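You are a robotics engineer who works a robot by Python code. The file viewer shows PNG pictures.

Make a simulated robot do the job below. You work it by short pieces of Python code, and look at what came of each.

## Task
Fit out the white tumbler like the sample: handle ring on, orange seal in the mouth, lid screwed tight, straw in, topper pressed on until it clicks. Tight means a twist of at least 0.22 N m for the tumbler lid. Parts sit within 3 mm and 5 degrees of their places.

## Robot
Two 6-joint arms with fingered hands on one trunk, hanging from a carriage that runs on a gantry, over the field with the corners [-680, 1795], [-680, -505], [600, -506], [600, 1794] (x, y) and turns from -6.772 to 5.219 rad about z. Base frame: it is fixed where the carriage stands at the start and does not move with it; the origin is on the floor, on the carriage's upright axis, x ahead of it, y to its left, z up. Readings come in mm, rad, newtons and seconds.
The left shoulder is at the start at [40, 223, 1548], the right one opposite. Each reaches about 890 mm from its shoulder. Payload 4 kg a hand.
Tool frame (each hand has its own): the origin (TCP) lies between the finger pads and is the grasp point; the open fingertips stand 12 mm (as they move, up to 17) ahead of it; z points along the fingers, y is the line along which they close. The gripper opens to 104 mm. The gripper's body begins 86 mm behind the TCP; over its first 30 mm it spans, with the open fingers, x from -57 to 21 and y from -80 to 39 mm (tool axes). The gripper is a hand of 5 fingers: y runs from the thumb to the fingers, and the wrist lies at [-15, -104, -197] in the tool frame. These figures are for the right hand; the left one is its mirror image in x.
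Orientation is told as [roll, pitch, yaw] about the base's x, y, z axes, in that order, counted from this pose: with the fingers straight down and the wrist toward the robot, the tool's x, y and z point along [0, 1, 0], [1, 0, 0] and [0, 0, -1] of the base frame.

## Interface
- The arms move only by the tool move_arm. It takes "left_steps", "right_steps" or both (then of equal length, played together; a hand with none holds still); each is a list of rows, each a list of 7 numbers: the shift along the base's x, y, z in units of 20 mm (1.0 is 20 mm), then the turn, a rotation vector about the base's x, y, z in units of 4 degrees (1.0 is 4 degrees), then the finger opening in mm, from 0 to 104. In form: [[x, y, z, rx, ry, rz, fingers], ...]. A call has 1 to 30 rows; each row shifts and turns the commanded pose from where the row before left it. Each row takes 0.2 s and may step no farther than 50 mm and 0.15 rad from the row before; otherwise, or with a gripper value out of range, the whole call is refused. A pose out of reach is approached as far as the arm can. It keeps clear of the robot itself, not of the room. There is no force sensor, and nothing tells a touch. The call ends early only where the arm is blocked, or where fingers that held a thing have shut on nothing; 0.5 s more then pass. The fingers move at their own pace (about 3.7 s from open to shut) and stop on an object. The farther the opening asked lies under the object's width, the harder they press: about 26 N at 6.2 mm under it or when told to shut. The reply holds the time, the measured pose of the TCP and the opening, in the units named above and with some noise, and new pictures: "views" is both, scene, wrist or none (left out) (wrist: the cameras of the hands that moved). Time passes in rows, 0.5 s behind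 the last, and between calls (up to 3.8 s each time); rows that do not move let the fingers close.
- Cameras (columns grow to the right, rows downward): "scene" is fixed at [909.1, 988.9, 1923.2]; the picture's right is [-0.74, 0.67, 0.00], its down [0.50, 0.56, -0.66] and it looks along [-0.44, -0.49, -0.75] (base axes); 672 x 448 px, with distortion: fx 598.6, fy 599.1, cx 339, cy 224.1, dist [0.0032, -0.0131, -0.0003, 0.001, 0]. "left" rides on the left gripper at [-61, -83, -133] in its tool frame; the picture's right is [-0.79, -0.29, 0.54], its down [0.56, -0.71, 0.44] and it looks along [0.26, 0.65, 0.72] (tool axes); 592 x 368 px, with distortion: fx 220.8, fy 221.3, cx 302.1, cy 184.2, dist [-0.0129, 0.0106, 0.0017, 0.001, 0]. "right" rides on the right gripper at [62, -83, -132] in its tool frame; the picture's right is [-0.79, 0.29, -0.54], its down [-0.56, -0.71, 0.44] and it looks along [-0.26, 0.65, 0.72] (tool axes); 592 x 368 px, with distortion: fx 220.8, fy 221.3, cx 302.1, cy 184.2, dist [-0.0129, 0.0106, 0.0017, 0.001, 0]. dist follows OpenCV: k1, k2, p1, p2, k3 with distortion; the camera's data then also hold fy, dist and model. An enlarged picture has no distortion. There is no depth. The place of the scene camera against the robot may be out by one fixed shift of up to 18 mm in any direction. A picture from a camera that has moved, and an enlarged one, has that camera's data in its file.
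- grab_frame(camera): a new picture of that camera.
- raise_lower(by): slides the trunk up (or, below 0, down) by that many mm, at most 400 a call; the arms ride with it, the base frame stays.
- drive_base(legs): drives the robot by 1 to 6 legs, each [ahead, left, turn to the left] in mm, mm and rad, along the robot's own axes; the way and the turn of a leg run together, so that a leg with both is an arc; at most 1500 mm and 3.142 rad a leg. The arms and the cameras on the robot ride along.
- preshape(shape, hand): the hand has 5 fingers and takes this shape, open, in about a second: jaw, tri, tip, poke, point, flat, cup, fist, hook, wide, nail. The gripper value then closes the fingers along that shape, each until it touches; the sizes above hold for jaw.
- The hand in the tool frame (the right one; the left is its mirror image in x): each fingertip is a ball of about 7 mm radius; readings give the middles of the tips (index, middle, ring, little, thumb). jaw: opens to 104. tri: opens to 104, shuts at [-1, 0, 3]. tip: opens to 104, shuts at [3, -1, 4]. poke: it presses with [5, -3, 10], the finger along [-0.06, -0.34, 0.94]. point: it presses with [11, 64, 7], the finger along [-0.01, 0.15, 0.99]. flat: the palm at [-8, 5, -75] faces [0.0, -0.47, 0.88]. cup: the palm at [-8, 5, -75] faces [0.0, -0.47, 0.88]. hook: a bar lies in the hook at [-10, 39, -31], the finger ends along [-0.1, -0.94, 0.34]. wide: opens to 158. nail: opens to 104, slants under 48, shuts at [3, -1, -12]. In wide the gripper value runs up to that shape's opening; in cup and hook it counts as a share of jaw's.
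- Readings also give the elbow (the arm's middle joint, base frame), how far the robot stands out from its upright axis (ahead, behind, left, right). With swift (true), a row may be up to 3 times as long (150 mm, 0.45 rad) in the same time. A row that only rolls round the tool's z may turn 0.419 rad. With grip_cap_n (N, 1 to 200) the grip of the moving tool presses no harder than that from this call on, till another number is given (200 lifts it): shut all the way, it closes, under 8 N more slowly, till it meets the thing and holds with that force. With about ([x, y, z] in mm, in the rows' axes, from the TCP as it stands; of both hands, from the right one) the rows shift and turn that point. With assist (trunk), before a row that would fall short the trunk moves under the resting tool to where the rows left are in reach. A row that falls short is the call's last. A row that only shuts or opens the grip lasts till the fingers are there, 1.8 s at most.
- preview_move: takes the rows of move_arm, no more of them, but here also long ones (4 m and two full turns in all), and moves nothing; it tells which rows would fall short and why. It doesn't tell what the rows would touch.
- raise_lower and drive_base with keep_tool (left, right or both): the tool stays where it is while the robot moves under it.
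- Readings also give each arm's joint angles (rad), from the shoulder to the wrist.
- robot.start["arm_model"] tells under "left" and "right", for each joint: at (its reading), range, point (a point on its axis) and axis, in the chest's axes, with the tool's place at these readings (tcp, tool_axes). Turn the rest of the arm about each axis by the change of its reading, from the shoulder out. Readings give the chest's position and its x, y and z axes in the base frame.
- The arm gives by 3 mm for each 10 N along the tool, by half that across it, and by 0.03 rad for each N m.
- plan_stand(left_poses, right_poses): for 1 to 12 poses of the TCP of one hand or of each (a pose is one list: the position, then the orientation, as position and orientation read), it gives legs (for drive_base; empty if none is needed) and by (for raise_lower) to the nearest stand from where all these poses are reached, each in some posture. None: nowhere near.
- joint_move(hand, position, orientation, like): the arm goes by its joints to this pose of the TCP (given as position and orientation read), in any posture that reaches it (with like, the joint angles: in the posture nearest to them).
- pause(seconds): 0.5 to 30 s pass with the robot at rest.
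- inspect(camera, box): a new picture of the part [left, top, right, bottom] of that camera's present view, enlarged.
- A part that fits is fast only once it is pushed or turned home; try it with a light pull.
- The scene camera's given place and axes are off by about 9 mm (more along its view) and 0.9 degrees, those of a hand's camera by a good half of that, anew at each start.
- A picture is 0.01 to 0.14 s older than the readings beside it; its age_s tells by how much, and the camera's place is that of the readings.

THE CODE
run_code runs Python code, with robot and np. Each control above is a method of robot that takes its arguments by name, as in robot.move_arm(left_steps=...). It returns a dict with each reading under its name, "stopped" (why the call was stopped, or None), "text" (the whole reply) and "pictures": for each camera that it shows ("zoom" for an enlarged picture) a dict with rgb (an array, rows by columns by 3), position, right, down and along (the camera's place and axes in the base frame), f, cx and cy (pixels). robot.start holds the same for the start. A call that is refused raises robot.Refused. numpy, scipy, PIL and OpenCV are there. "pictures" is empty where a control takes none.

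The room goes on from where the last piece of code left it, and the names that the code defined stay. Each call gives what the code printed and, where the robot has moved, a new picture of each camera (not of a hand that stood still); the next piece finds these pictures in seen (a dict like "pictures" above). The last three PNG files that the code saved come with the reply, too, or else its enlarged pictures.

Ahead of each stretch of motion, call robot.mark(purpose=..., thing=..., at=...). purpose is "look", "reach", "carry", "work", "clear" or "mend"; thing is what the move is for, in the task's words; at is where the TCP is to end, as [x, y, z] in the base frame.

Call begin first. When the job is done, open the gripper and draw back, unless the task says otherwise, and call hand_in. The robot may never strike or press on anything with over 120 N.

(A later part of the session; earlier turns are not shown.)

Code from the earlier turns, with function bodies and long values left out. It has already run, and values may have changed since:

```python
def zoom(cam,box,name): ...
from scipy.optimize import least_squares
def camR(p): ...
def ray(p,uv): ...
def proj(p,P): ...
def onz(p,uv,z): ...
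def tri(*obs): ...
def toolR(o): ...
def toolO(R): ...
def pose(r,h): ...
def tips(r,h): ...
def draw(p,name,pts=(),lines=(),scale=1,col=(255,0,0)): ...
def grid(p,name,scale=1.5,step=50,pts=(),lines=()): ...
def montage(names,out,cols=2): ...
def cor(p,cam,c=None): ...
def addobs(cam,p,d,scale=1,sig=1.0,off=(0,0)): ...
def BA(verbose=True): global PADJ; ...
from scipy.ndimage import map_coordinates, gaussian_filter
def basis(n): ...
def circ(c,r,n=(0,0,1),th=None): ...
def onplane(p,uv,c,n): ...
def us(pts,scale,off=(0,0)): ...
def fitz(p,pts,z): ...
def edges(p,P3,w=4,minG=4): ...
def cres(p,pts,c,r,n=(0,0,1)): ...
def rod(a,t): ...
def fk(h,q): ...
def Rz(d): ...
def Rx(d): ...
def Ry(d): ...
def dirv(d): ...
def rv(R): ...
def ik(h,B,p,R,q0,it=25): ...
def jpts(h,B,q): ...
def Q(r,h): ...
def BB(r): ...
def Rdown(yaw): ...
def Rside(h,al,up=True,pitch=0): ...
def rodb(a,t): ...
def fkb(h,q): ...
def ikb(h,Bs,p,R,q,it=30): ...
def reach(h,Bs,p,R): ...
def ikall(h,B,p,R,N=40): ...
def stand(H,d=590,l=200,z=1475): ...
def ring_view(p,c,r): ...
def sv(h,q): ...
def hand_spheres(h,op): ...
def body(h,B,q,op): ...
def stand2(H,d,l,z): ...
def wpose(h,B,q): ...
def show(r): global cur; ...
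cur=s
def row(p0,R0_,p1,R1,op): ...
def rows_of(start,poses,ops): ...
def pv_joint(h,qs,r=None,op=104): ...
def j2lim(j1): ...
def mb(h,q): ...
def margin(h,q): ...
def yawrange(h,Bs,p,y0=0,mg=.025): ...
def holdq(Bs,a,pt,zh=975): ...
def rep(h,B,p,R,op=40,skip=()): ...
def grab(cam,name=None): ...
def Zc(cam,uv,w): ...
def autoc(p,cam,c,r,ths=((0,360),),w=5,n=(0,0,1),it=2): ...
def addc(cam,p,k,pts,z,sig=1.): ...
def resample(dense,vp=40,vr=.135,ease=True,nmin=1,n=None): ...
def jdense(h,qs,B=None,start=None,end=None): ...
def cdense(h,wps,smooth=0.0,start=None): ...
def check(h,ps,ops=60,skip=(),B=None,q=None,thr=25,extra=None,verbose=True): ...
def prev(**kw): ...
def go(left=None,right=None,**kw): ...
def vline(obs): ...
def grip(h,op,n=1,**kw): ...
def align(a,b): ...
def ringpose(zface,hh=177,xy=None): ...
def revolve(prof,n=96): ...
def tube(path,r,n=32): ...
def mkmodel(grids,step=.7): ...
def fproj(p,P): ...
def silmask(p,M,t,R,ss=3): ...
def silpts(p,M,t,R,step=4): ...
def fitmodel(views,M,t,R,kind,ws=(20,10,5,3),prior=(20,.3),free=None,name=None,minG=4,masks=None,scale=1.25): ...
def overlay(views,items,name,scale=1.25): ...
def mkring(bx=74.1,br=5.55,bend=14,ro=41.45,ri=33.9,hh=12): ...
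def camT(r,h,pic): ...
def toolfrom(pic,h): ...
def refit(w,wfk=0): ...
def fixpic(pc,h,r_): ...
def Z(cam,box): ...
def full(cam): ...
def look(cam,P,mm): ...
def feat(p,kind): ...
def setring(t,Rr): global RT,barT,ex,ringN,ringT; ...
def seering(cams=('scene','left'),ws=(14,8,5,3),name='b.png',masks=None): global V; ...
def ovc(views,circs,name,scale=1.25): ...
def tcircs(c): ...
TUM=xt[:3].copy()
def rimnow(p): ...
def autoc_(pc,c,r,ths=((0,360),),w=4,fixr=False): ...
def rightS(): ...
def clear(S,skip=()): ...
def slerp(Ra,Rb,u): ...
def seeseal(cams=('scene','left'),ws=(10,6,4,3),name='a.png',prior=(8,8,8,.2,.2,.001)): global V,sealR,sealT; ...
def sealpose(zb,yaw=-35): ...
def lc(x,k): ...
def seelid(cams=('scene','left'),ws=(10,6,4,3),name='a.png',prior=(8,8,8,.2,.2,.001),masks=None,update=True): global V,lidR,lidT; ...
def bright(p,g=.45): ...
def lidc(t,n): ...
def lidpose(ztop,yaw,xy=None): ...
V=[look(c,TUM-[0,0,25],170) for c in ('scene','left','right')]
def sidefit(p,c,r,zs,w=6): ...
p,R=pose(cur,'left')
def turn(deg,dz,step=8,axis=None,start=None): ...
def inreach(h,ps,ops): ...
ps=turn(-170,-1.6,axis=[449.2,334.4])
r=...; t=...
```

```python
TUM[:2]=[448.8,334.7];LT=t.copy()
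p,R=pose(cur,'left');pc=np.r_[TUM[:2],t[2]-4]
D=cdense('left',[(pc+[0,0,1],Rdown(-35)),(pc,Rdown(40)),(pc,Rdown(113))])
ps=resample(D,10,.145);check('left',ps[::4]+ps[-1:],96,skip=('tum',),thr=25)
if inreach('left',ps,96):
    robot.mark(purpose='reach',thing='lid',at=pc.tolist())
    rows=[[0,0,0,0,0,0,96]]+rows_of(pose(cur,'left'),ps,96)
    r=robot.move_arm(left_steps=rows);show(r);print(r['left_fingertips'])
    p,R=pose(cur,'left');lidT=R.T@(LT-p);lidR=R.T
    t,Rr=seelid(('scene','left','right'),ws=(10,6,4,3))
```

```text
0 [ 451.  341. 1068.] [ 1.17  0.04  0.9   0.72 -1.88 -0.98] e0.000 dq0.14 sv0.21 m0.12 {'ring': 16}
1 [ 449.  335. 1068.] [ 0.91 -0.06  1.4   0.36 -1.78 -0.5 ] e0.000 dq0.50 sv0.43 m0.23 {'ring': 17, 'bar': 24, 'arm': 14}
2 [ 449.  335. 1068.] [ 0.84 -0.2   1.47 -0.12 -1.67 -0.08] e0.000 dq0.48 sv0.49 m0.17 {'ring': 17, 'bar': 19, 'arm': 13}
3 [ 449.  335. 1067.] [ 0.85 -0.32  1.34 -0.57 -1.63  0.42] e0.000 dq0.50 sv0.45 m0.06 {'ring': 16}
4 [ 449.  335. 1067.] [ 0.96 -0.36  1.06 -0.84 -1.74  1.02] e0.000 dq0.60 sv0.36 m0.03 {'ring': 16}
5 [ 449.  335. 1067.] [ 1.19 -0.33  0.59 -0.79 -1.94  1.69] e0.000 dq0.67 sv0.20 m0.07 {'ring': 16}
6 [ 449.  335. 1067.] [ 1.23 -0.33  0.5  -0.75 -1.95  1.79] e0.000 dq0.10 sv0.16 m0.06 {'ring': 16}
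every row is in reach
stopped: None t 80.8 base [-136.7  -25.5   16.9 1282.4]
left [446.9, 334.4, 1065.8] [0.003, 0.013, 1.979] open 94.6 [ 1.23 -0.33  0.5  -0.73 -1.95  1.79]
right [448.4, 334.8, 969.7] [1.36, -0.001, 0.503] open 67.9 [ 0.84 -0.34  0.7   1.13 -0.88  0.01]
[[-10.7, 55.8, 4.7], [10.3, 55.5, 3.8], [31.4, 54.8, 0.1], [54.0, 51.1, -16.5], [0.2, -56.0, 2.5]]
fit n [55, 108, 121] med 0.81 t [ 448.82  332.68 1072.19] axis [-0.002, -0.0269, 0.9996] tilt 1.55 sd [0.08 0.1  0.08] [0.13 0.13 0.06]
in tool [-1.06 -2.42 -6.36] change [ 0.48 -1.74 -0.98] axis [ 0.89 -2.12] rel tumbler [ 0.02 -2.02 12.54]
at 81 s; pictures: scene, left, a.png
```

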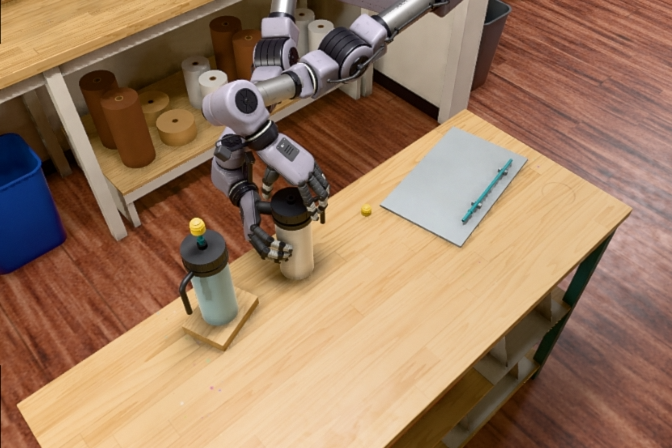

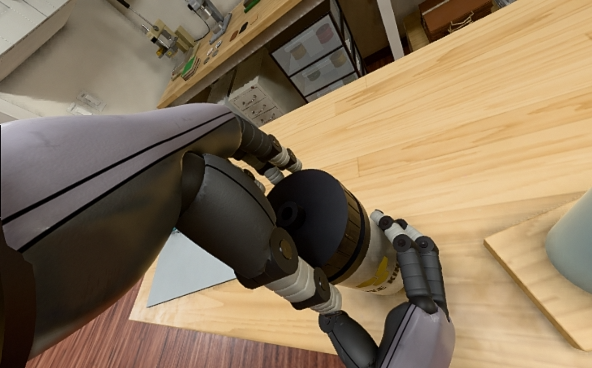

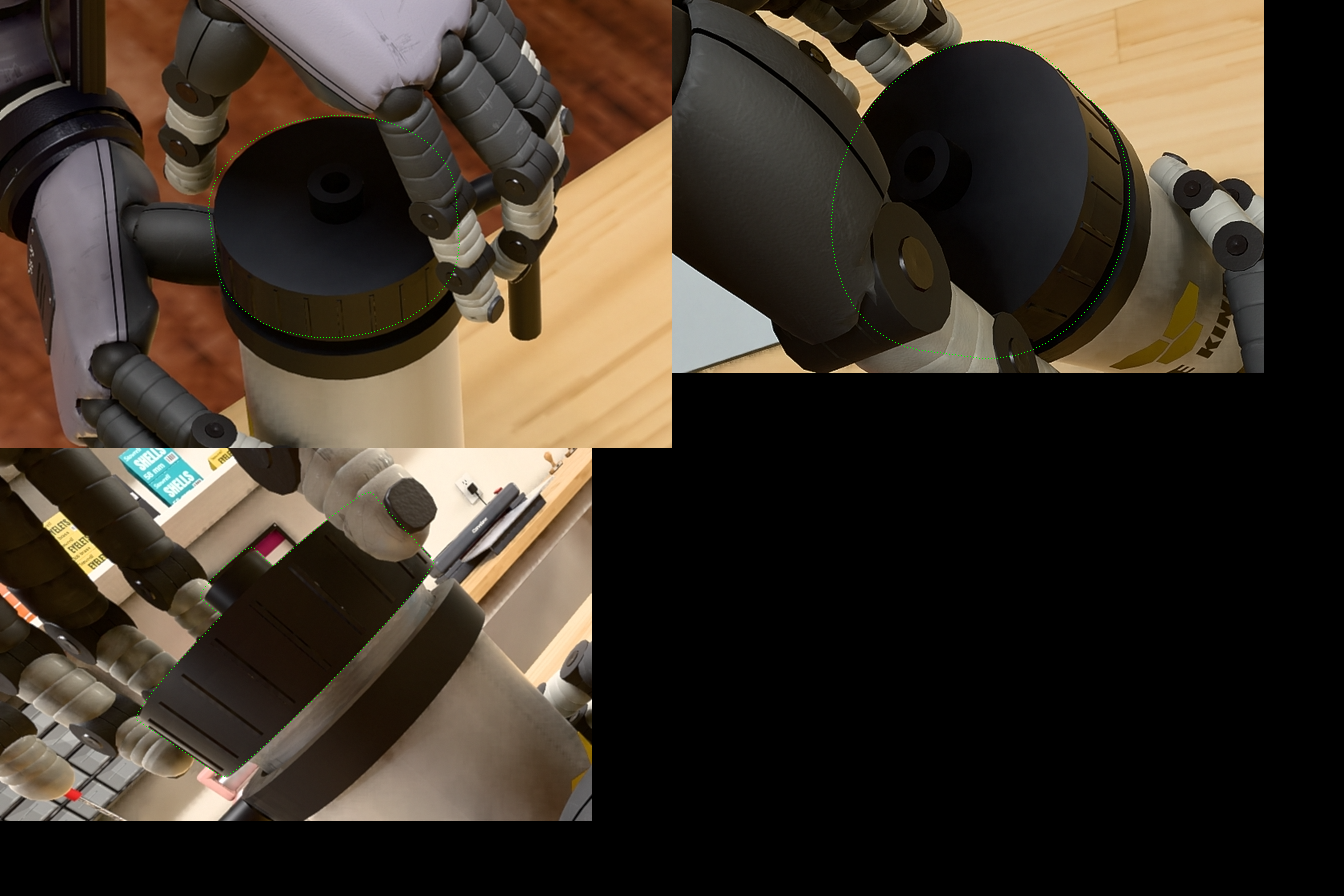

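```python
HIST=[]
def lidstate():
    a=cor(Z('right',[120,60,340,215]),'right');b=cor(Z('left',[265,150,425,290]),'left');c=cor(Z('scene',[245,175,357,250]),'scene');d=cor(Z('right',[300,225,440,335]),'right')
    az=np.degrees(np.arctan2(*(a['position']-TUM)[1::-1]));zs=np.arange(1040,1058,.05);o=[]
    for da in (-30,-15,0,15,30):
        P=np.array([np.r_[(TUM+40.1*dirv(az+da))[:2],z] for z in zs]);uv=proj(a,P);v=map_coordinates(gaussian_filter(a['rgb'].astype(float).mean(2),.7),[uv[:,1],uv[:,0]],order=1)
        g=v[8:]-v[:-8];o.append(zs[4+g.argmin()])
    print('lid bottom edge z',np.round(o,2),'mean',np.round(np.median(o),2),'right yaw',cur['right_orientation'],'left yaw',np.degrees(cur['left_orientation'][2]))
    HIST.append((cur,a,b,c,d))
    for k,v in enumerate((a,b,c,d)): draw(bright(v,.55),f'_o{k}.png')
    montage([f'_o{k}.png' for k in range(4)],'a.png')
robot.mark(purpose='work',thing='lid',at=pc.tolist())
r=grip('left',72);lidstate();import shutil;shutil.copy('a.png','b.png')
ps=turn(-100,-1.1,axis=[448.8,334.6]);ps=[(p_+[.8,.2,.8],R_) for p_,R_ in ps]
if inreach('left',ps,72): r=go(left=(ps,72));print(r['left_fingertips']);lidstate()
```

```text
stopped: None t 82.2 base [-136.7  -25.5   16.9 1282.4]
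left [447.0, 334.2, 1065.5] [0.003, 0.013, 1.977] open 73.1 [ 1.23 -0.33  0.5  -0.73 -1.95  1.79]
right [448.6, 336.2, 970.8] [1.359, -0.001, 0.501] open 67.9 [ 0.84 -0.34  0.7   1.13 -0.88  0.01]
[[-9.9, 43.8, 4.4], [10.3, 44.8, 3.0], [28.8, 39.9, 0.5], [51.4, 40.2, -12.3], [1.4, -43.3, 3.0]]
lid bottom edge z [1051.1  1051.25 1051.25 1051.3  1051.3 ] mean 1051.25 right yaw [1.359, -0.001, 0.501] left yaw 113.27375609736376
every row is in reach
stopped: None t 85.5 base [-136.8  -25.5   16.9 1282.4]
left [450.1, 336.4, 1065.4] [0.003, 0.013, 0.229] open 74.6 [ 0.85 -0.22  1.44 -0.17 -1.66 -0.02]
right [447.5, 334.9, 971.7] [1.359, 0.001, 0.502] open 67.9 [ 0.84 -0.34  0.7   1.13 -0.88  0.01]
 err left [ 0.58 -0.24  0.2 ] [ 0.    0.   -0.15]
[[-9.9, 43.8, 4.4], [10.3, 44.8, 3.0], [28.8, 39.9, 0.5], [51.4, 40.2, -12.3], [-0.9, -44.2, 2.8]]
lid bottom edge z [1052.2  1052.2  1052.1  1052.   1051.75] mean 1052.1 right yaw [1.359, 0.001, 0.502] left yaw 13.120733508495853
at 86 s; pictures: scene, left, b.png, a.png
```

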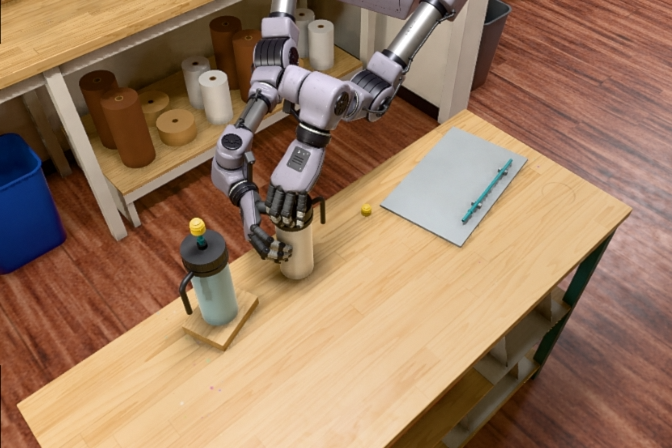

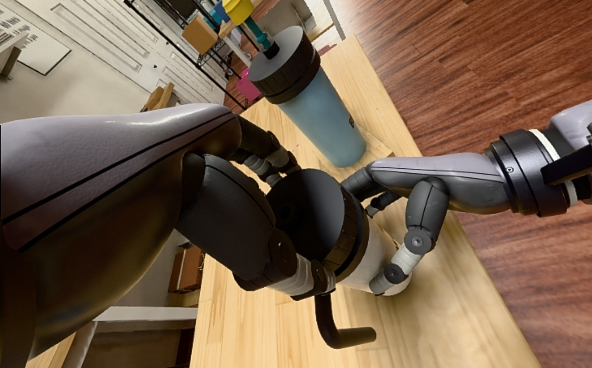

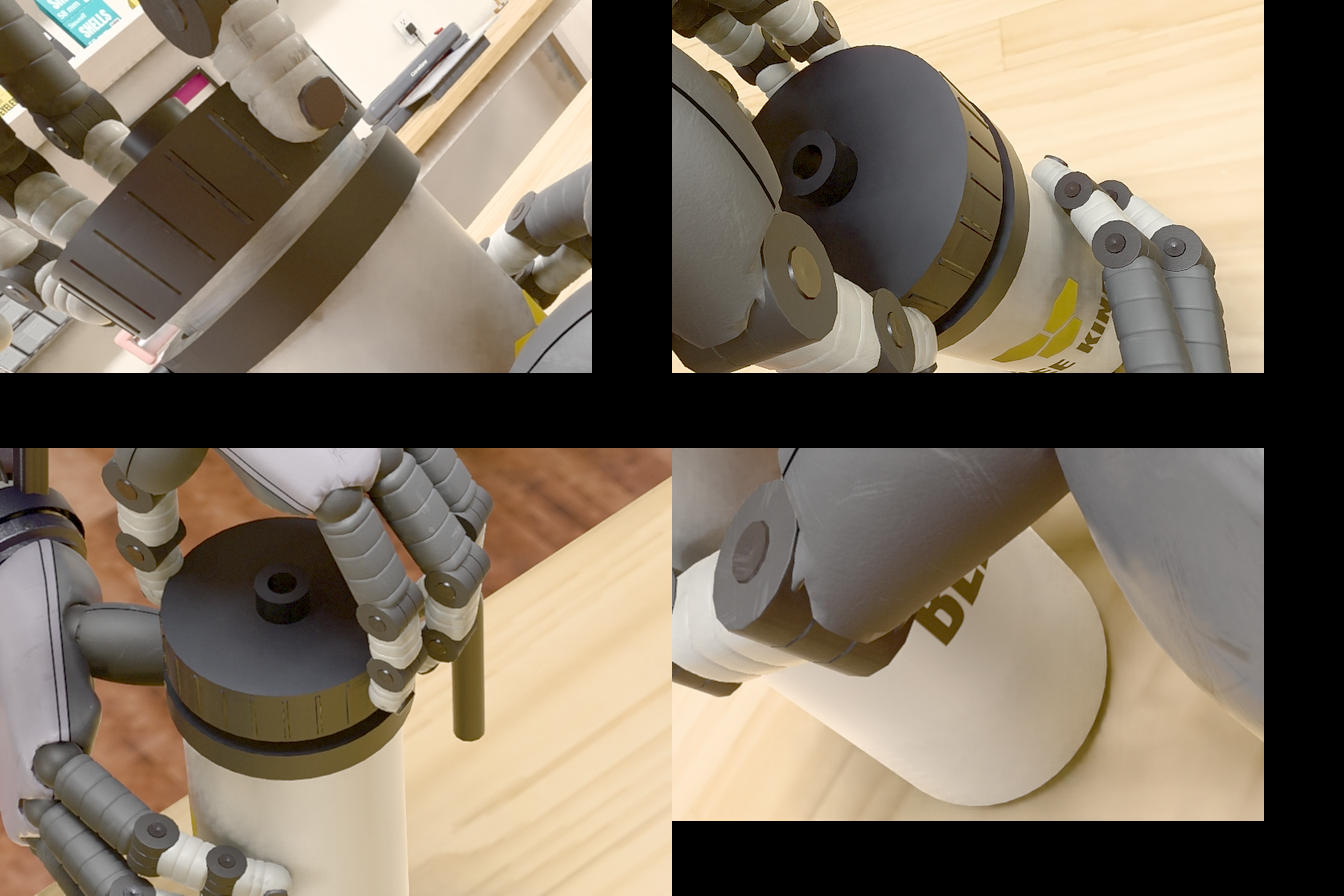

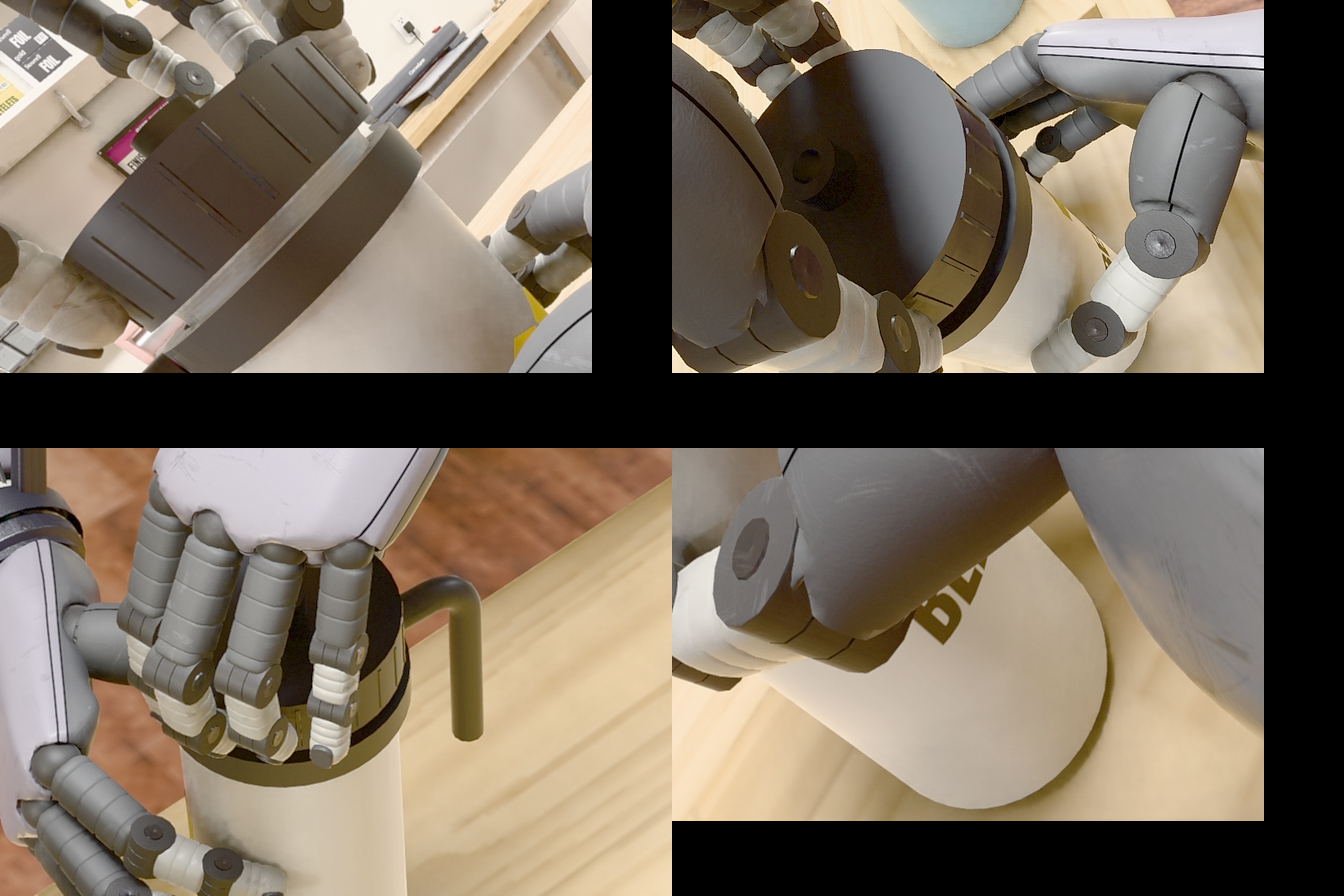

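```python
ps=turn(-42,-.5,axis=[449.3,335.2]);ps=[(p_+np.array([-.6,-1.,-2.2])*min(1,(i+1)/3),R_) for i,(p_,R_) in enumerate(ps)]
if inreach('left',ps,72): r=go(left=(ps,72));print(r['left_fingertips']);lidstate()
```

```text
every row is in reach
stopped: None t 87.5 base [-136.6  -25.6   16.9 1282.4]
left [449.7, 336.0, 1064.6] [0.008, 0.011, -0.5] open 74.0 [ 0.93 -0.05  1.35  0.4  -1.78 -0.58]
right [450.6, 335.2, 970.9] [1.359, 0.001, 0.5] open 67.6 [ 0.84 -0.34  0.7   1.13 -0.88  0.02]
 err left [-0.4   1.44  1.9 ] [ 0.2  -0.24  0.23]
[[-9.9, 43.8, 4.4], [10.3, 44.8, 3.0], [28.8, 39.9, 0.5], [51.4, 40.2, -12.3], [-0.7, -42.7, 2.6]]
lid bottom edge z [1051.1  1050.85 1050.55 1050.3  1049.9 ] mean 1050.55 right yaw [1.359, 0.001, 0.5] left yaw -28.64788975654116
at 87 s; pictures: scene, left, a.png
```

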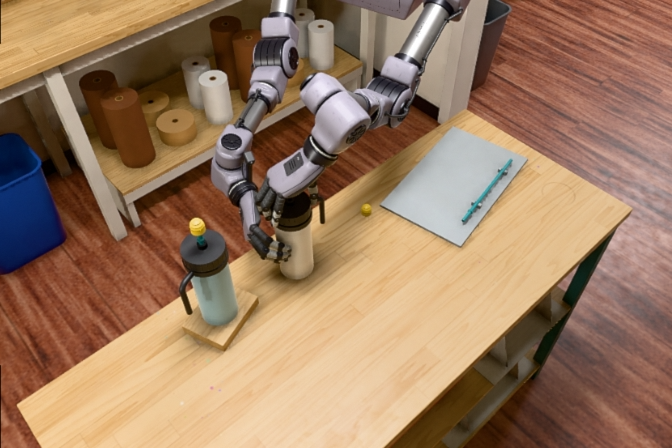

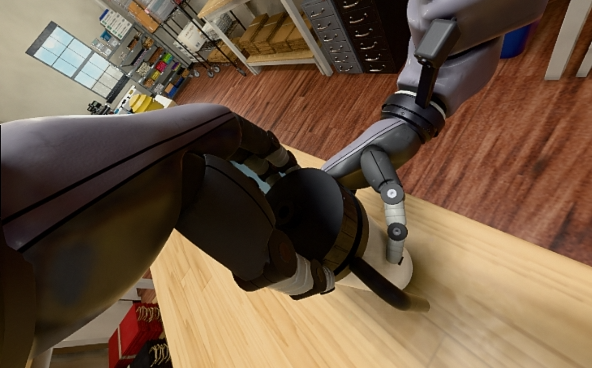

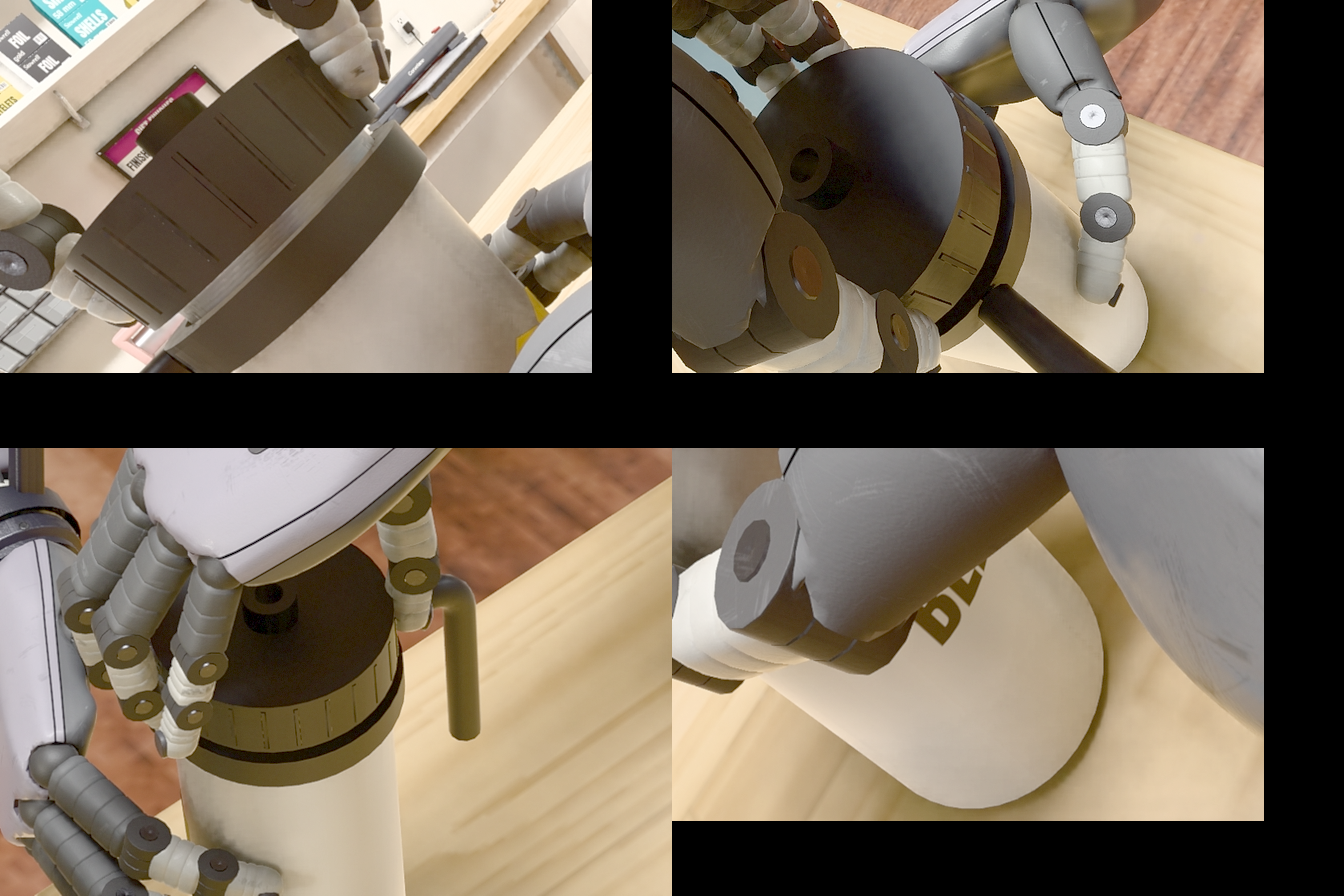

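```python
ps=turn(-38,-.5,axis=[450,335.2]);ps=[(p_+np.array([-1.,-.3,-.5])*min(1,(i+1)/3),R_) for i,(p_,R_) in enumerate(ps)]
check('left',ps[-1:],76,skip=('tum',))
if inreach('left',ps,72): r=go(left=(ps,72));print(r['left_fingertips']);lidstate()
def gap(a):
    az=np.degrees(np.arctan2(*(a['position']-TUM)[1::-1]));zs=np.arange(1025,1058,.05);o=[]
    for da in (-20,-10,0,10,20):
        P=np.array([np.r_[(TUM+40.7*dirv(az+da))[:2],z] for z in zs]);uv=proj(a,P);v=map_coordinates(gaussian_filter(a['rgb'].astype(float).mean(2),.7),[uv[:,1],uv[:,0]],order=1)
        g=v[8:]-v[:-8];z=zs[4:-4];o.append(z[z>1040][g[z>1040].argmin()]-z[z>1038][g[z>1038].argmax()])
    return round(float(np.median(o)),2)
print([gap(h[1]) for h in HIST])
```

```text
0 [ 449.  336. 1064.] [ 1.14  0.01  0.95  0.68 -1.92 -1.17] e0.000 dq0.59 sv0.23 m0.08 {'ring': 9}
every row is in reach
stopped: None t 89.2 base [-136.5  -25.5   16.9 1282.4]
left [450.5, 334.0, 1063.4] [0.009, 0.009, -1.162] open 73.3 [ 1.15  0.01  0.94  0.68 -1.92 -1.17]
right [451.0, 334.7, 971.0] [1.359, -0.001, 0.5] open 68.2 [ 0.84 -0.33  0.7   1.13 -0.88  0.01]
 err left [ 1.24 -1.72 -0.2 ] [-0.08 -0.1   0.07]
[[-9.9, 43.8, 4.4], [10.3, 44.8, 3.0], [28.8, 39.9, 0.5], [51.4, 40.2, -12.3], [-0.7, -42.7, 2.6]]
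lid bottom edge z [1050.35 1049.95 1049.65 1049.25 1048.9 ] mean 1049.65 right yaw [1.359, -0.001, 0.5] left yaw -66.57769579420166
[6.2, 5.1, 4.75, 4.35]
at 89 s; pictures: scene, left, a.png
```

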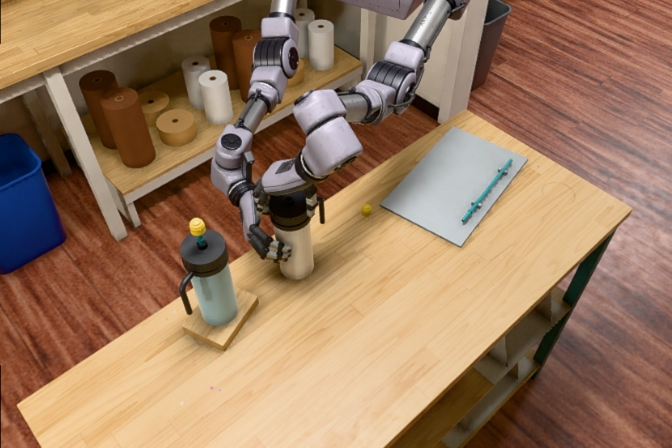

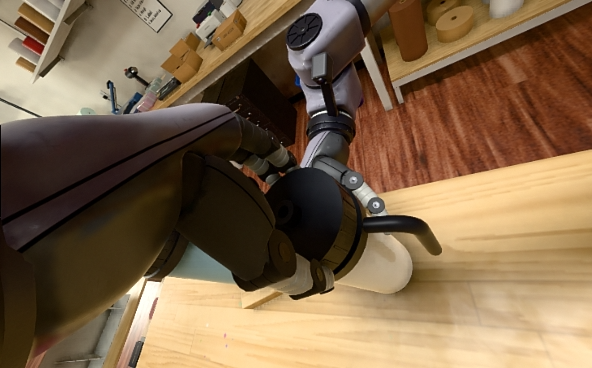

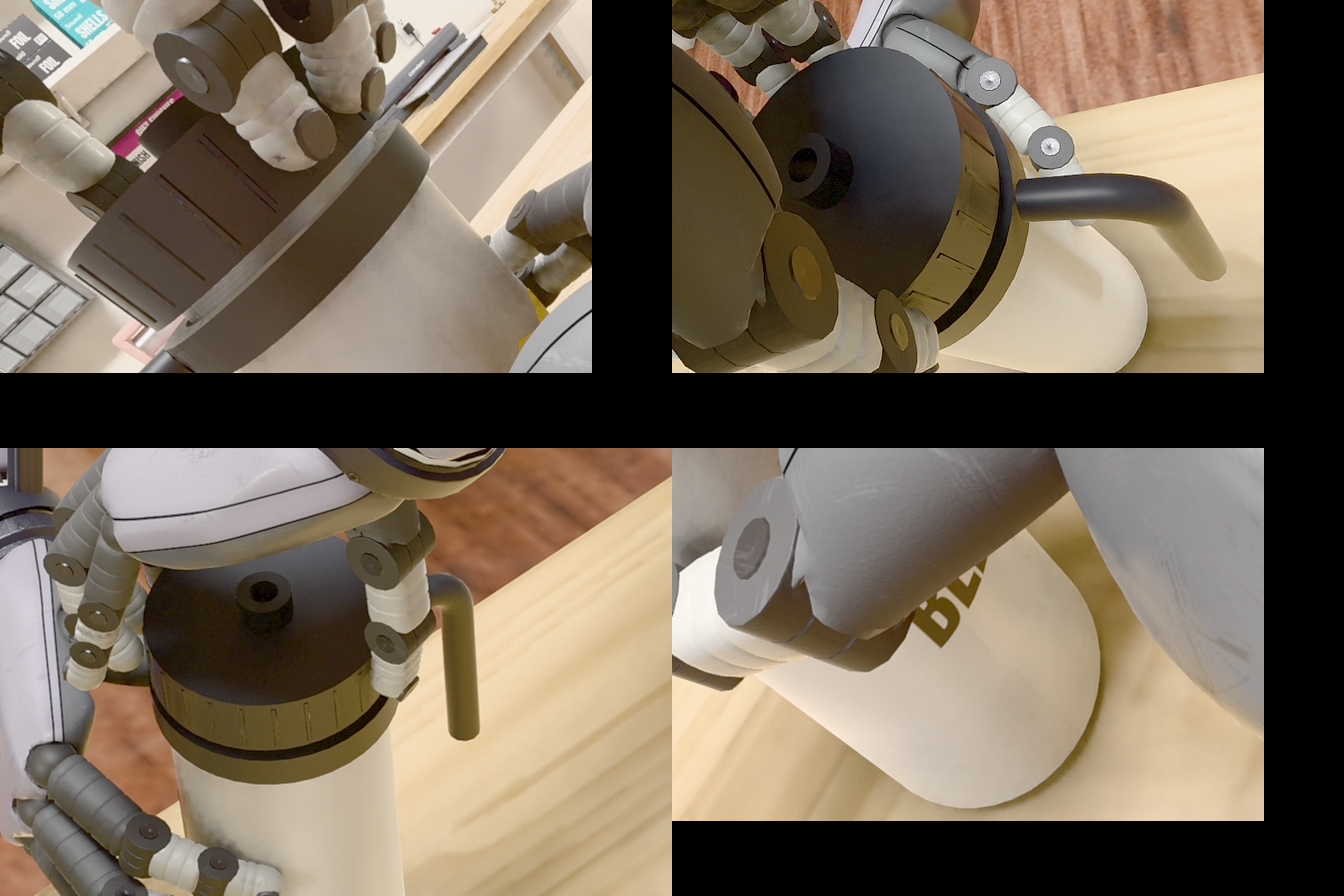

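```python
pc=np.array([449.8,334.7,1064.5])
ps=resample(cdense('left',[(pc,Rdown(-30)),(pc,Rdown(60))]),10,.145)
def holefit(cams=('scene','left'),c0=None,name='a.png'):
    global V
    c=np.array(c0,float);V=[look(k,c,60) for k in cams]
    for w in (7,4,2.5):
        data=[]
        for v in V:
            vb=bright(v,.4);data+=[(v,4.73,edges(vb,circ(c,4.73),w,2)),(v,9,edges(vb,circ(c,9),w,2))]
        f=least_squares(lambda x:np.concatenate([cres(v,np.array(q),x,r_) for v,r_,q in data if len(q)]),c,loss='cauchy',f_scale=w/4);c=f.x
    print('hole',c,'med',np.median(np.abs(f.fun)).round(2),[len(d[2]) for d in data]);ovc([bright(v,.5) for v in V],[(c,4.73),(c,9),(c-[0,0,10.2],40.1)],name);return c
if inreach('left',ps,94):
    robot.mark(purpose='reach',thing='lid',at=pc.tolist())
    r=robot.move_arm(left_steps=[[0,0,0,0,0,0,94]]+rows_of(pose(cur,'left'),ps,94));show(r)
    c=holefit(c0=[450,334.7,1079.5])
```

```text
every row is in reach
stopped: None t 94.2 base [-136.7  -25.6   16.9 1282.4]
left [448.5, 335.8, 1063.5] [-0.005, 0.005, 1.05] open 93.8 [ 0.89 -0.35  1.2  -0.74 -1.66  0.74]
right [448.1, 335.6, 969.2] [1.358, -0.002, 0.5] open 67.6 [ 0.84 -0.33  0.7   1.13 -0.88  0.01]
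hole [ 450.72  334.59 1078.98] med 0.84 [40, 34, 28, 9]
at 94 s; pictures: scene, left, a.png
```

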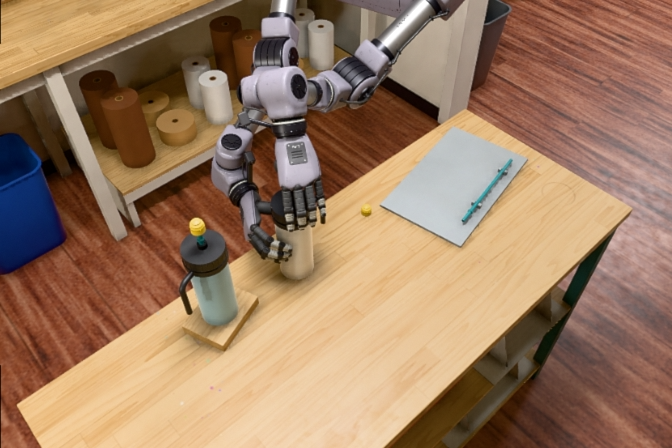

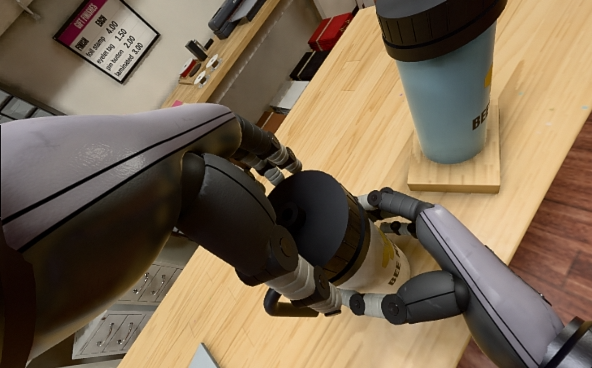

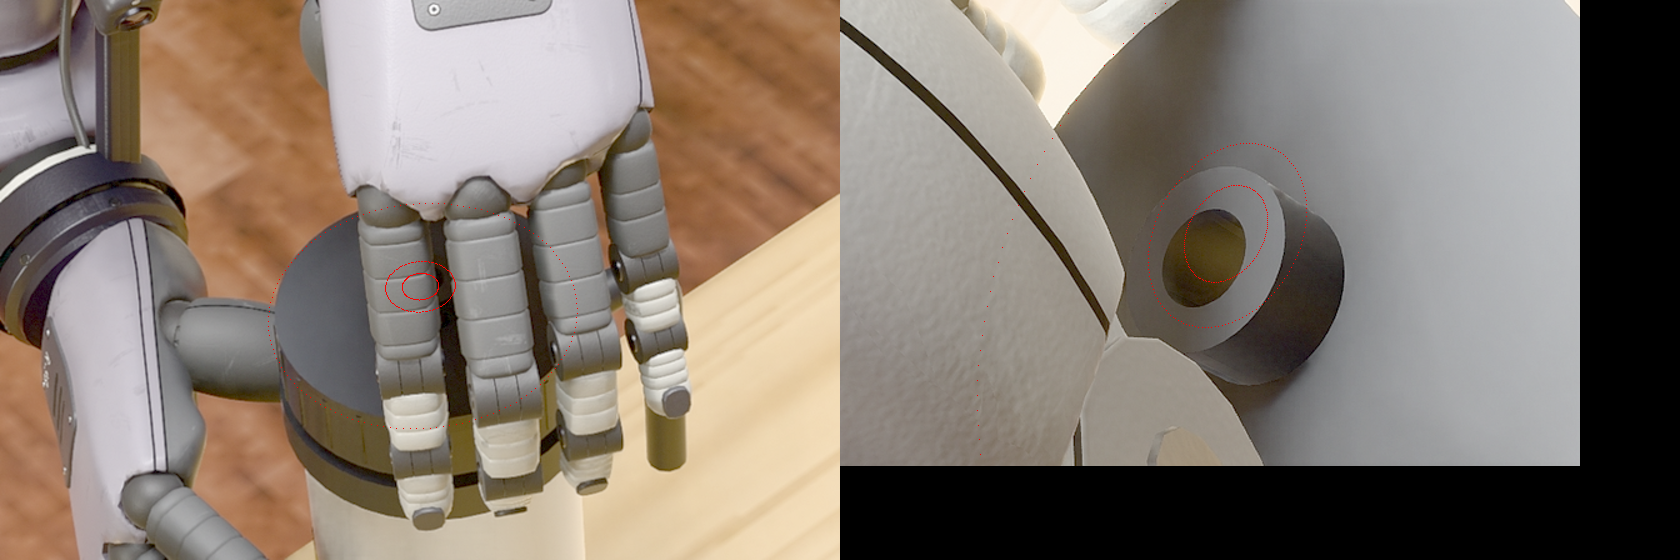

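```python
c=onz(V[1],(364/1.25,258/1.25),1079.2);print(c)
robot.mark(purpose='work',thing='lid',at=pc.tolist())
r=grip('left',72);lidstate();shutil.copy('a.png','b.png')
ps=turn(-25,-.5,step=6,axis=[448.8,335.2]);r=go(left=(ps,72));print(r['left_fingertips']);lidstate();print([gap(h[1]) for h in HIST])
```

```text
[ 447.73  334.87 1079.2 ]
stopped: None t 95.8 base [-136.7  -25.5   16.9 1282.4]
left [448.2, 335.3, 1063.5] [-0.006, 0.006, 1.046] open 74.8 [ 0.89 -0.35  1.2  -0.74 -1.66  0.74]
right [447.4, 337.3, 970.7] [1.358, -0.001, 0.5] open 67.2 [ 0.84 -0.34  0.69  1.13 -0.88  0.01]
[[-10.1, 43.8, 4.1], [10.5, 45.1, 4.1], [29.1, 39.6, -0.4], [51.2, 39.7, -11.7], [0.6, -43.5, 3.1]]
lid bottom edge z [1050.55 1050.55 1046.8  1050.25 1050.05] mean 1050.25 right yaw [1.358, -0.001, 0.5] left yaw 59.93138537068411
stopped: None t 97.5 base [-136.6  -25.5   16.9 1282.4]
left [448.7, 335.4, 1063.2] [-0.004, 0.005, 0.608] open 72.3 [ 0.84 -0.3   1.38 -0.47 -1.62  0.3 ]
right [447.6, 336.8, 970.7] [1.359, 0.001, 0.501] open 68.9 [ 0.84 -0.34  0.7   1.13 -0.88  0.01]
 err left [ 0.4  -0.14  0.2 ] [ 0.13  0.02 -0.1 ]
[[-10.1, 43.8, 4.1], [10.5, 45.1, 4.1], [29.0, 39.1, 0.0], [51.2, 39.7, -11.7], [-0.3, -44.2, 2.7]]
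lid bottom edge z [1050.2  1050.1  1046.55 1049.7  1049.55] mean 1049.7 right yaw [1.359, 0.001, 0.501] left yaw 34.83583394395405
[6.2, 5.1, 4.75, 4.35, 4.15, 3.95]
at 97 s; pictures: scene, left, b.png, a.png
```

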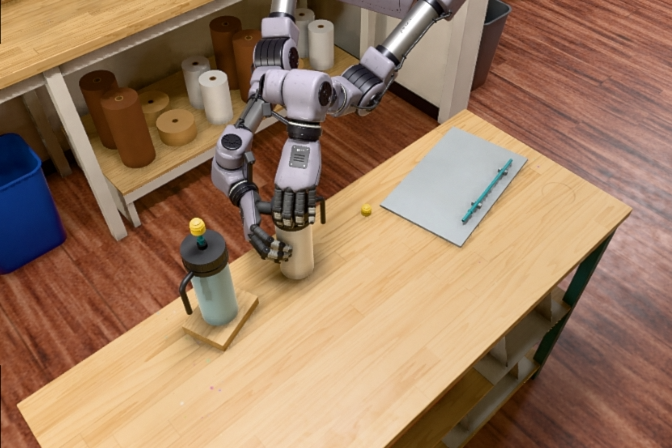

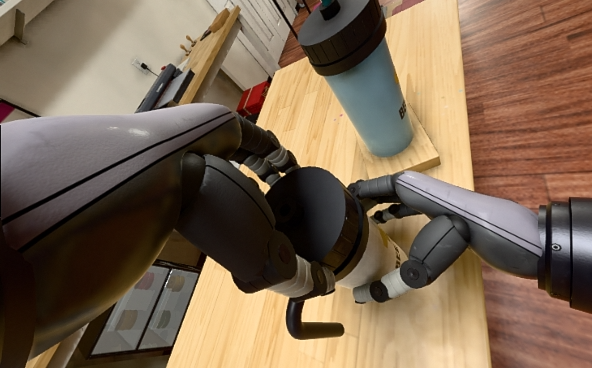

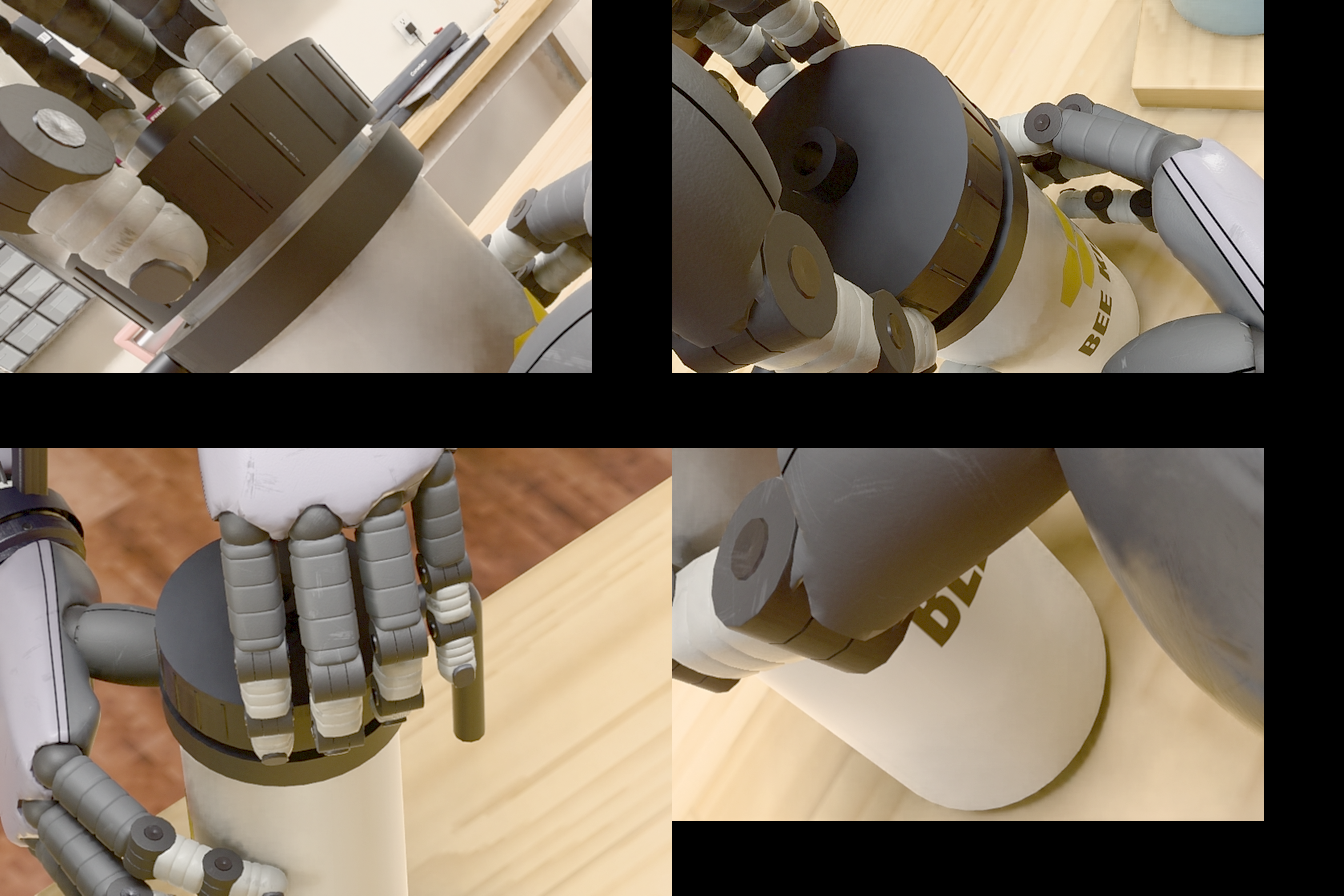

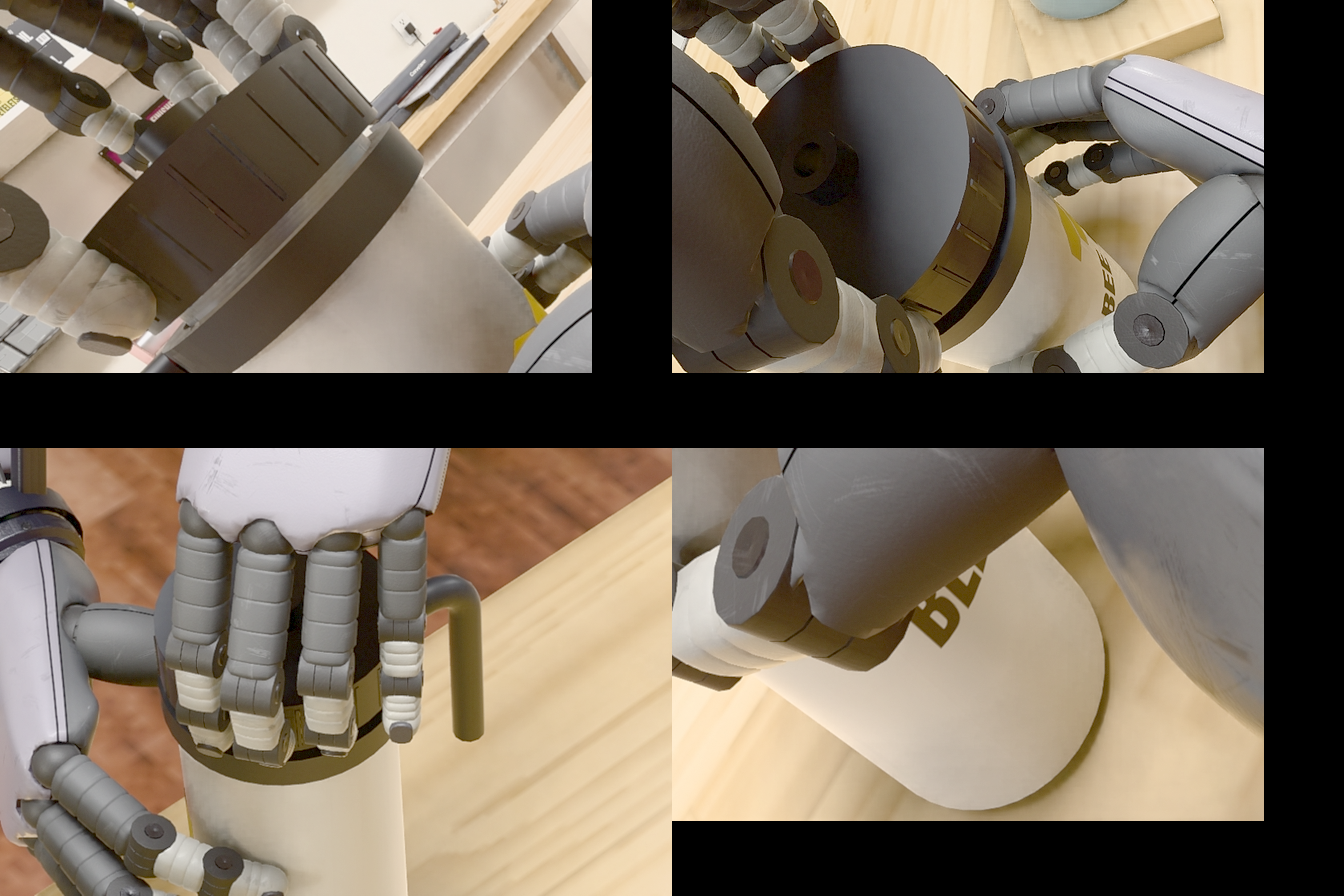

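```python
ps=turn(-30,-.6,step=6,axis=[448.8,335.4]);r=go(left=(ps,72));print(r['left_fingertips'],r['right_fingertips']);lidstate();print([gap(h[1]) for h in HIST])
```

```text
stopped: None t 99.2 base [-136.6  -25.5   16.9 1282.4]
left [449.6, 335.5, 1061.0] [-0.003, 0.003, 0.086] open 71.1 [ 0.84 -0.18  1.46 -0.05 -1.67 -0.13]
right [447.6, 336.8, 970.7] [1.359, 0.001, 0.501] open 68.6 [ 0.84 -0.34  0.7   1.13 -0.88  0.01]
 err left [ 0.89  0.05 -1.6 ] [ 0.07 -0.11  0.09]
[[-10.1, 43.8, 4.1], [10.5, 45.1, 4.1], [29.0, 39.1, 0.0], [51.2, 39.7, -11.7], [0.1, -45.2, 1.9]] [[7.8, 41.1, 3.4], [-9.7, 41.5, 4.4], [-29.6, 40.6, -0.1], [-50.7, 38.3, -11.9], [0.0, -42.2, 2.9]]
lid bottom edge z [1049.65 1049.6  1046.45 1049.25 1049.05] mean 1049.25 right yaw [1.359, 0.001, 0.501] left yaw 4.927437038125079
[6.2, 5.1, 4.75, 4.35, 4.15, 3.95, 3.65]
at 99 s; pictures: scene, left, a.png
```

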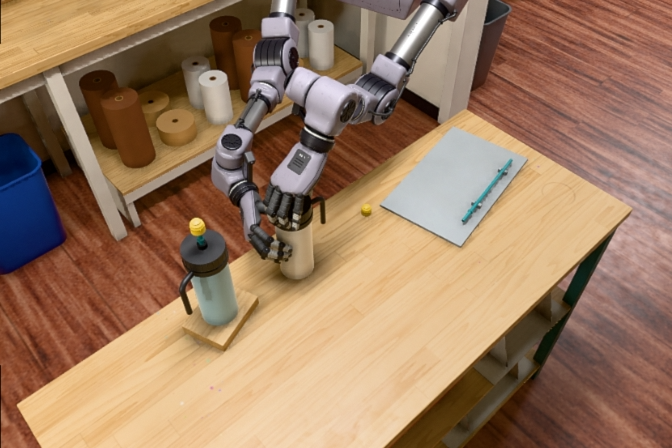

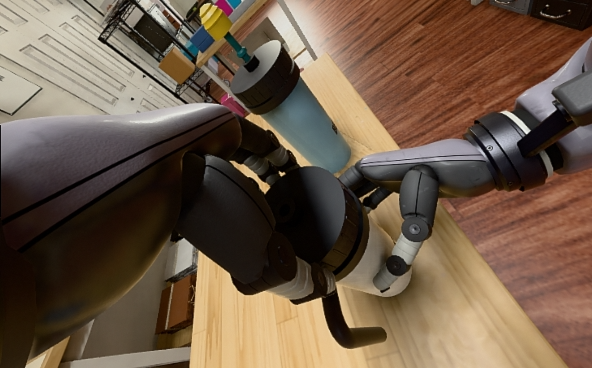

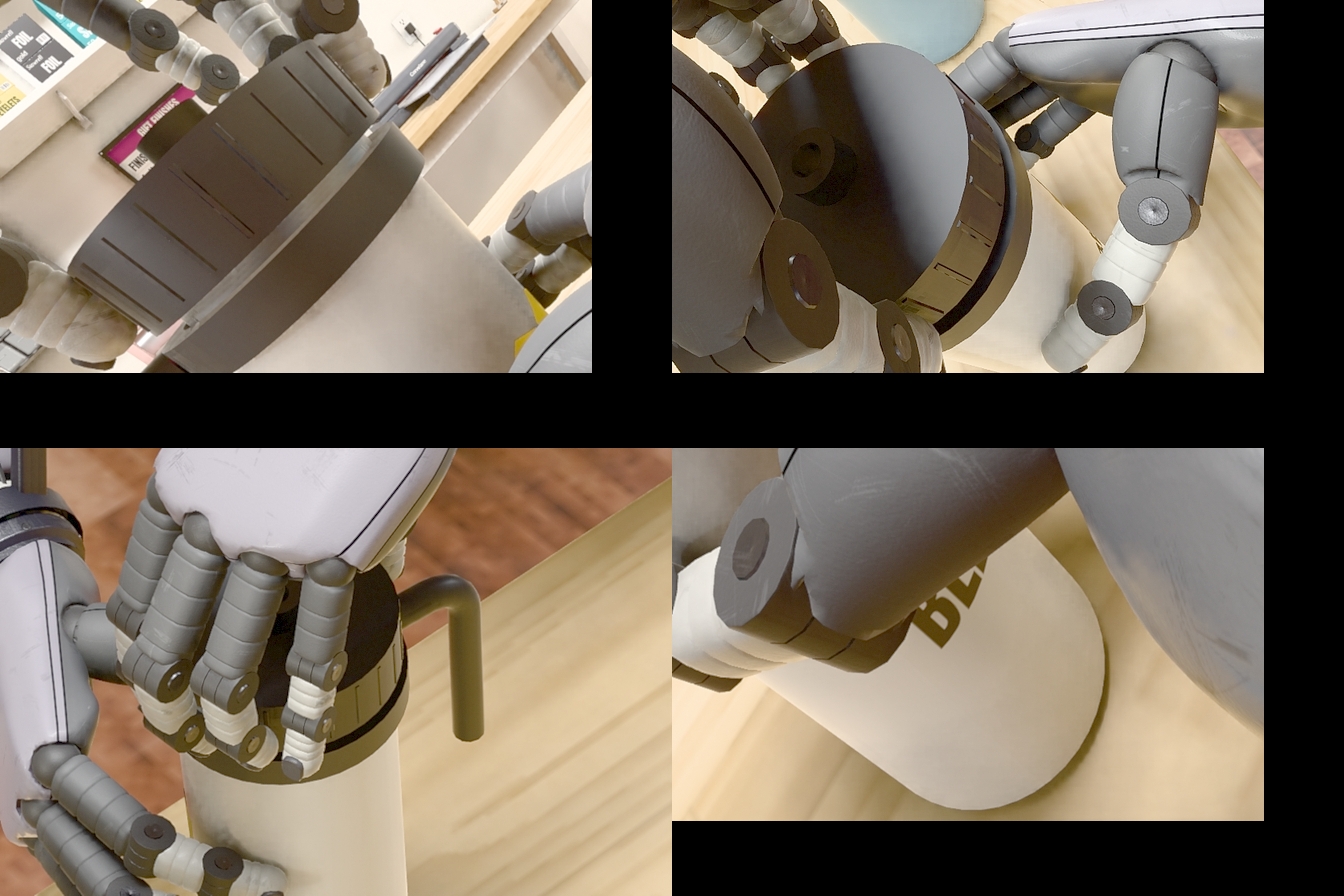

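```python
import inspect as _i
robot.mark(purpose='work',thing='lid',at=[449,335,1060.5])
ps=turn(-35,-.6,step=6,axis=[448.8,335.4]);r=go(left=(ps,72));lidstate();print([gap(h[1]) for h in HIST])
```

```text
stopped: None t 101.0 base [-136.6  -25.5   16.9 1282.4]
left [450.0, 336.0, 1060.0] [-0.005, 0.004, -0.526] open 73.6 [ 0.93 -0.04  1.35  0.43 -1.78 -0.59]
right [449.5, 335.3, 970.5] [1.358, 0.001, 0.498] open 67.2 [ 0.84 -0.33  0.7   1.13 -0.88  0.01]
 err left [ 0.49  0.98 -0.4 ] [-0.07  0.11 -0.06]
lid bottom edge z [1048.6  1048.35 1045.5  1047.85 1047.6 ] mean 1047.85 right yaw [1.358, 0.001, 0.498] left yaw -30.137580023881302
[6.2, 5.1, 4.75, 4.35, 4.15, 3.95, 3.65, 3.35]
at 101 s; pictures: scene, left, a.png
```

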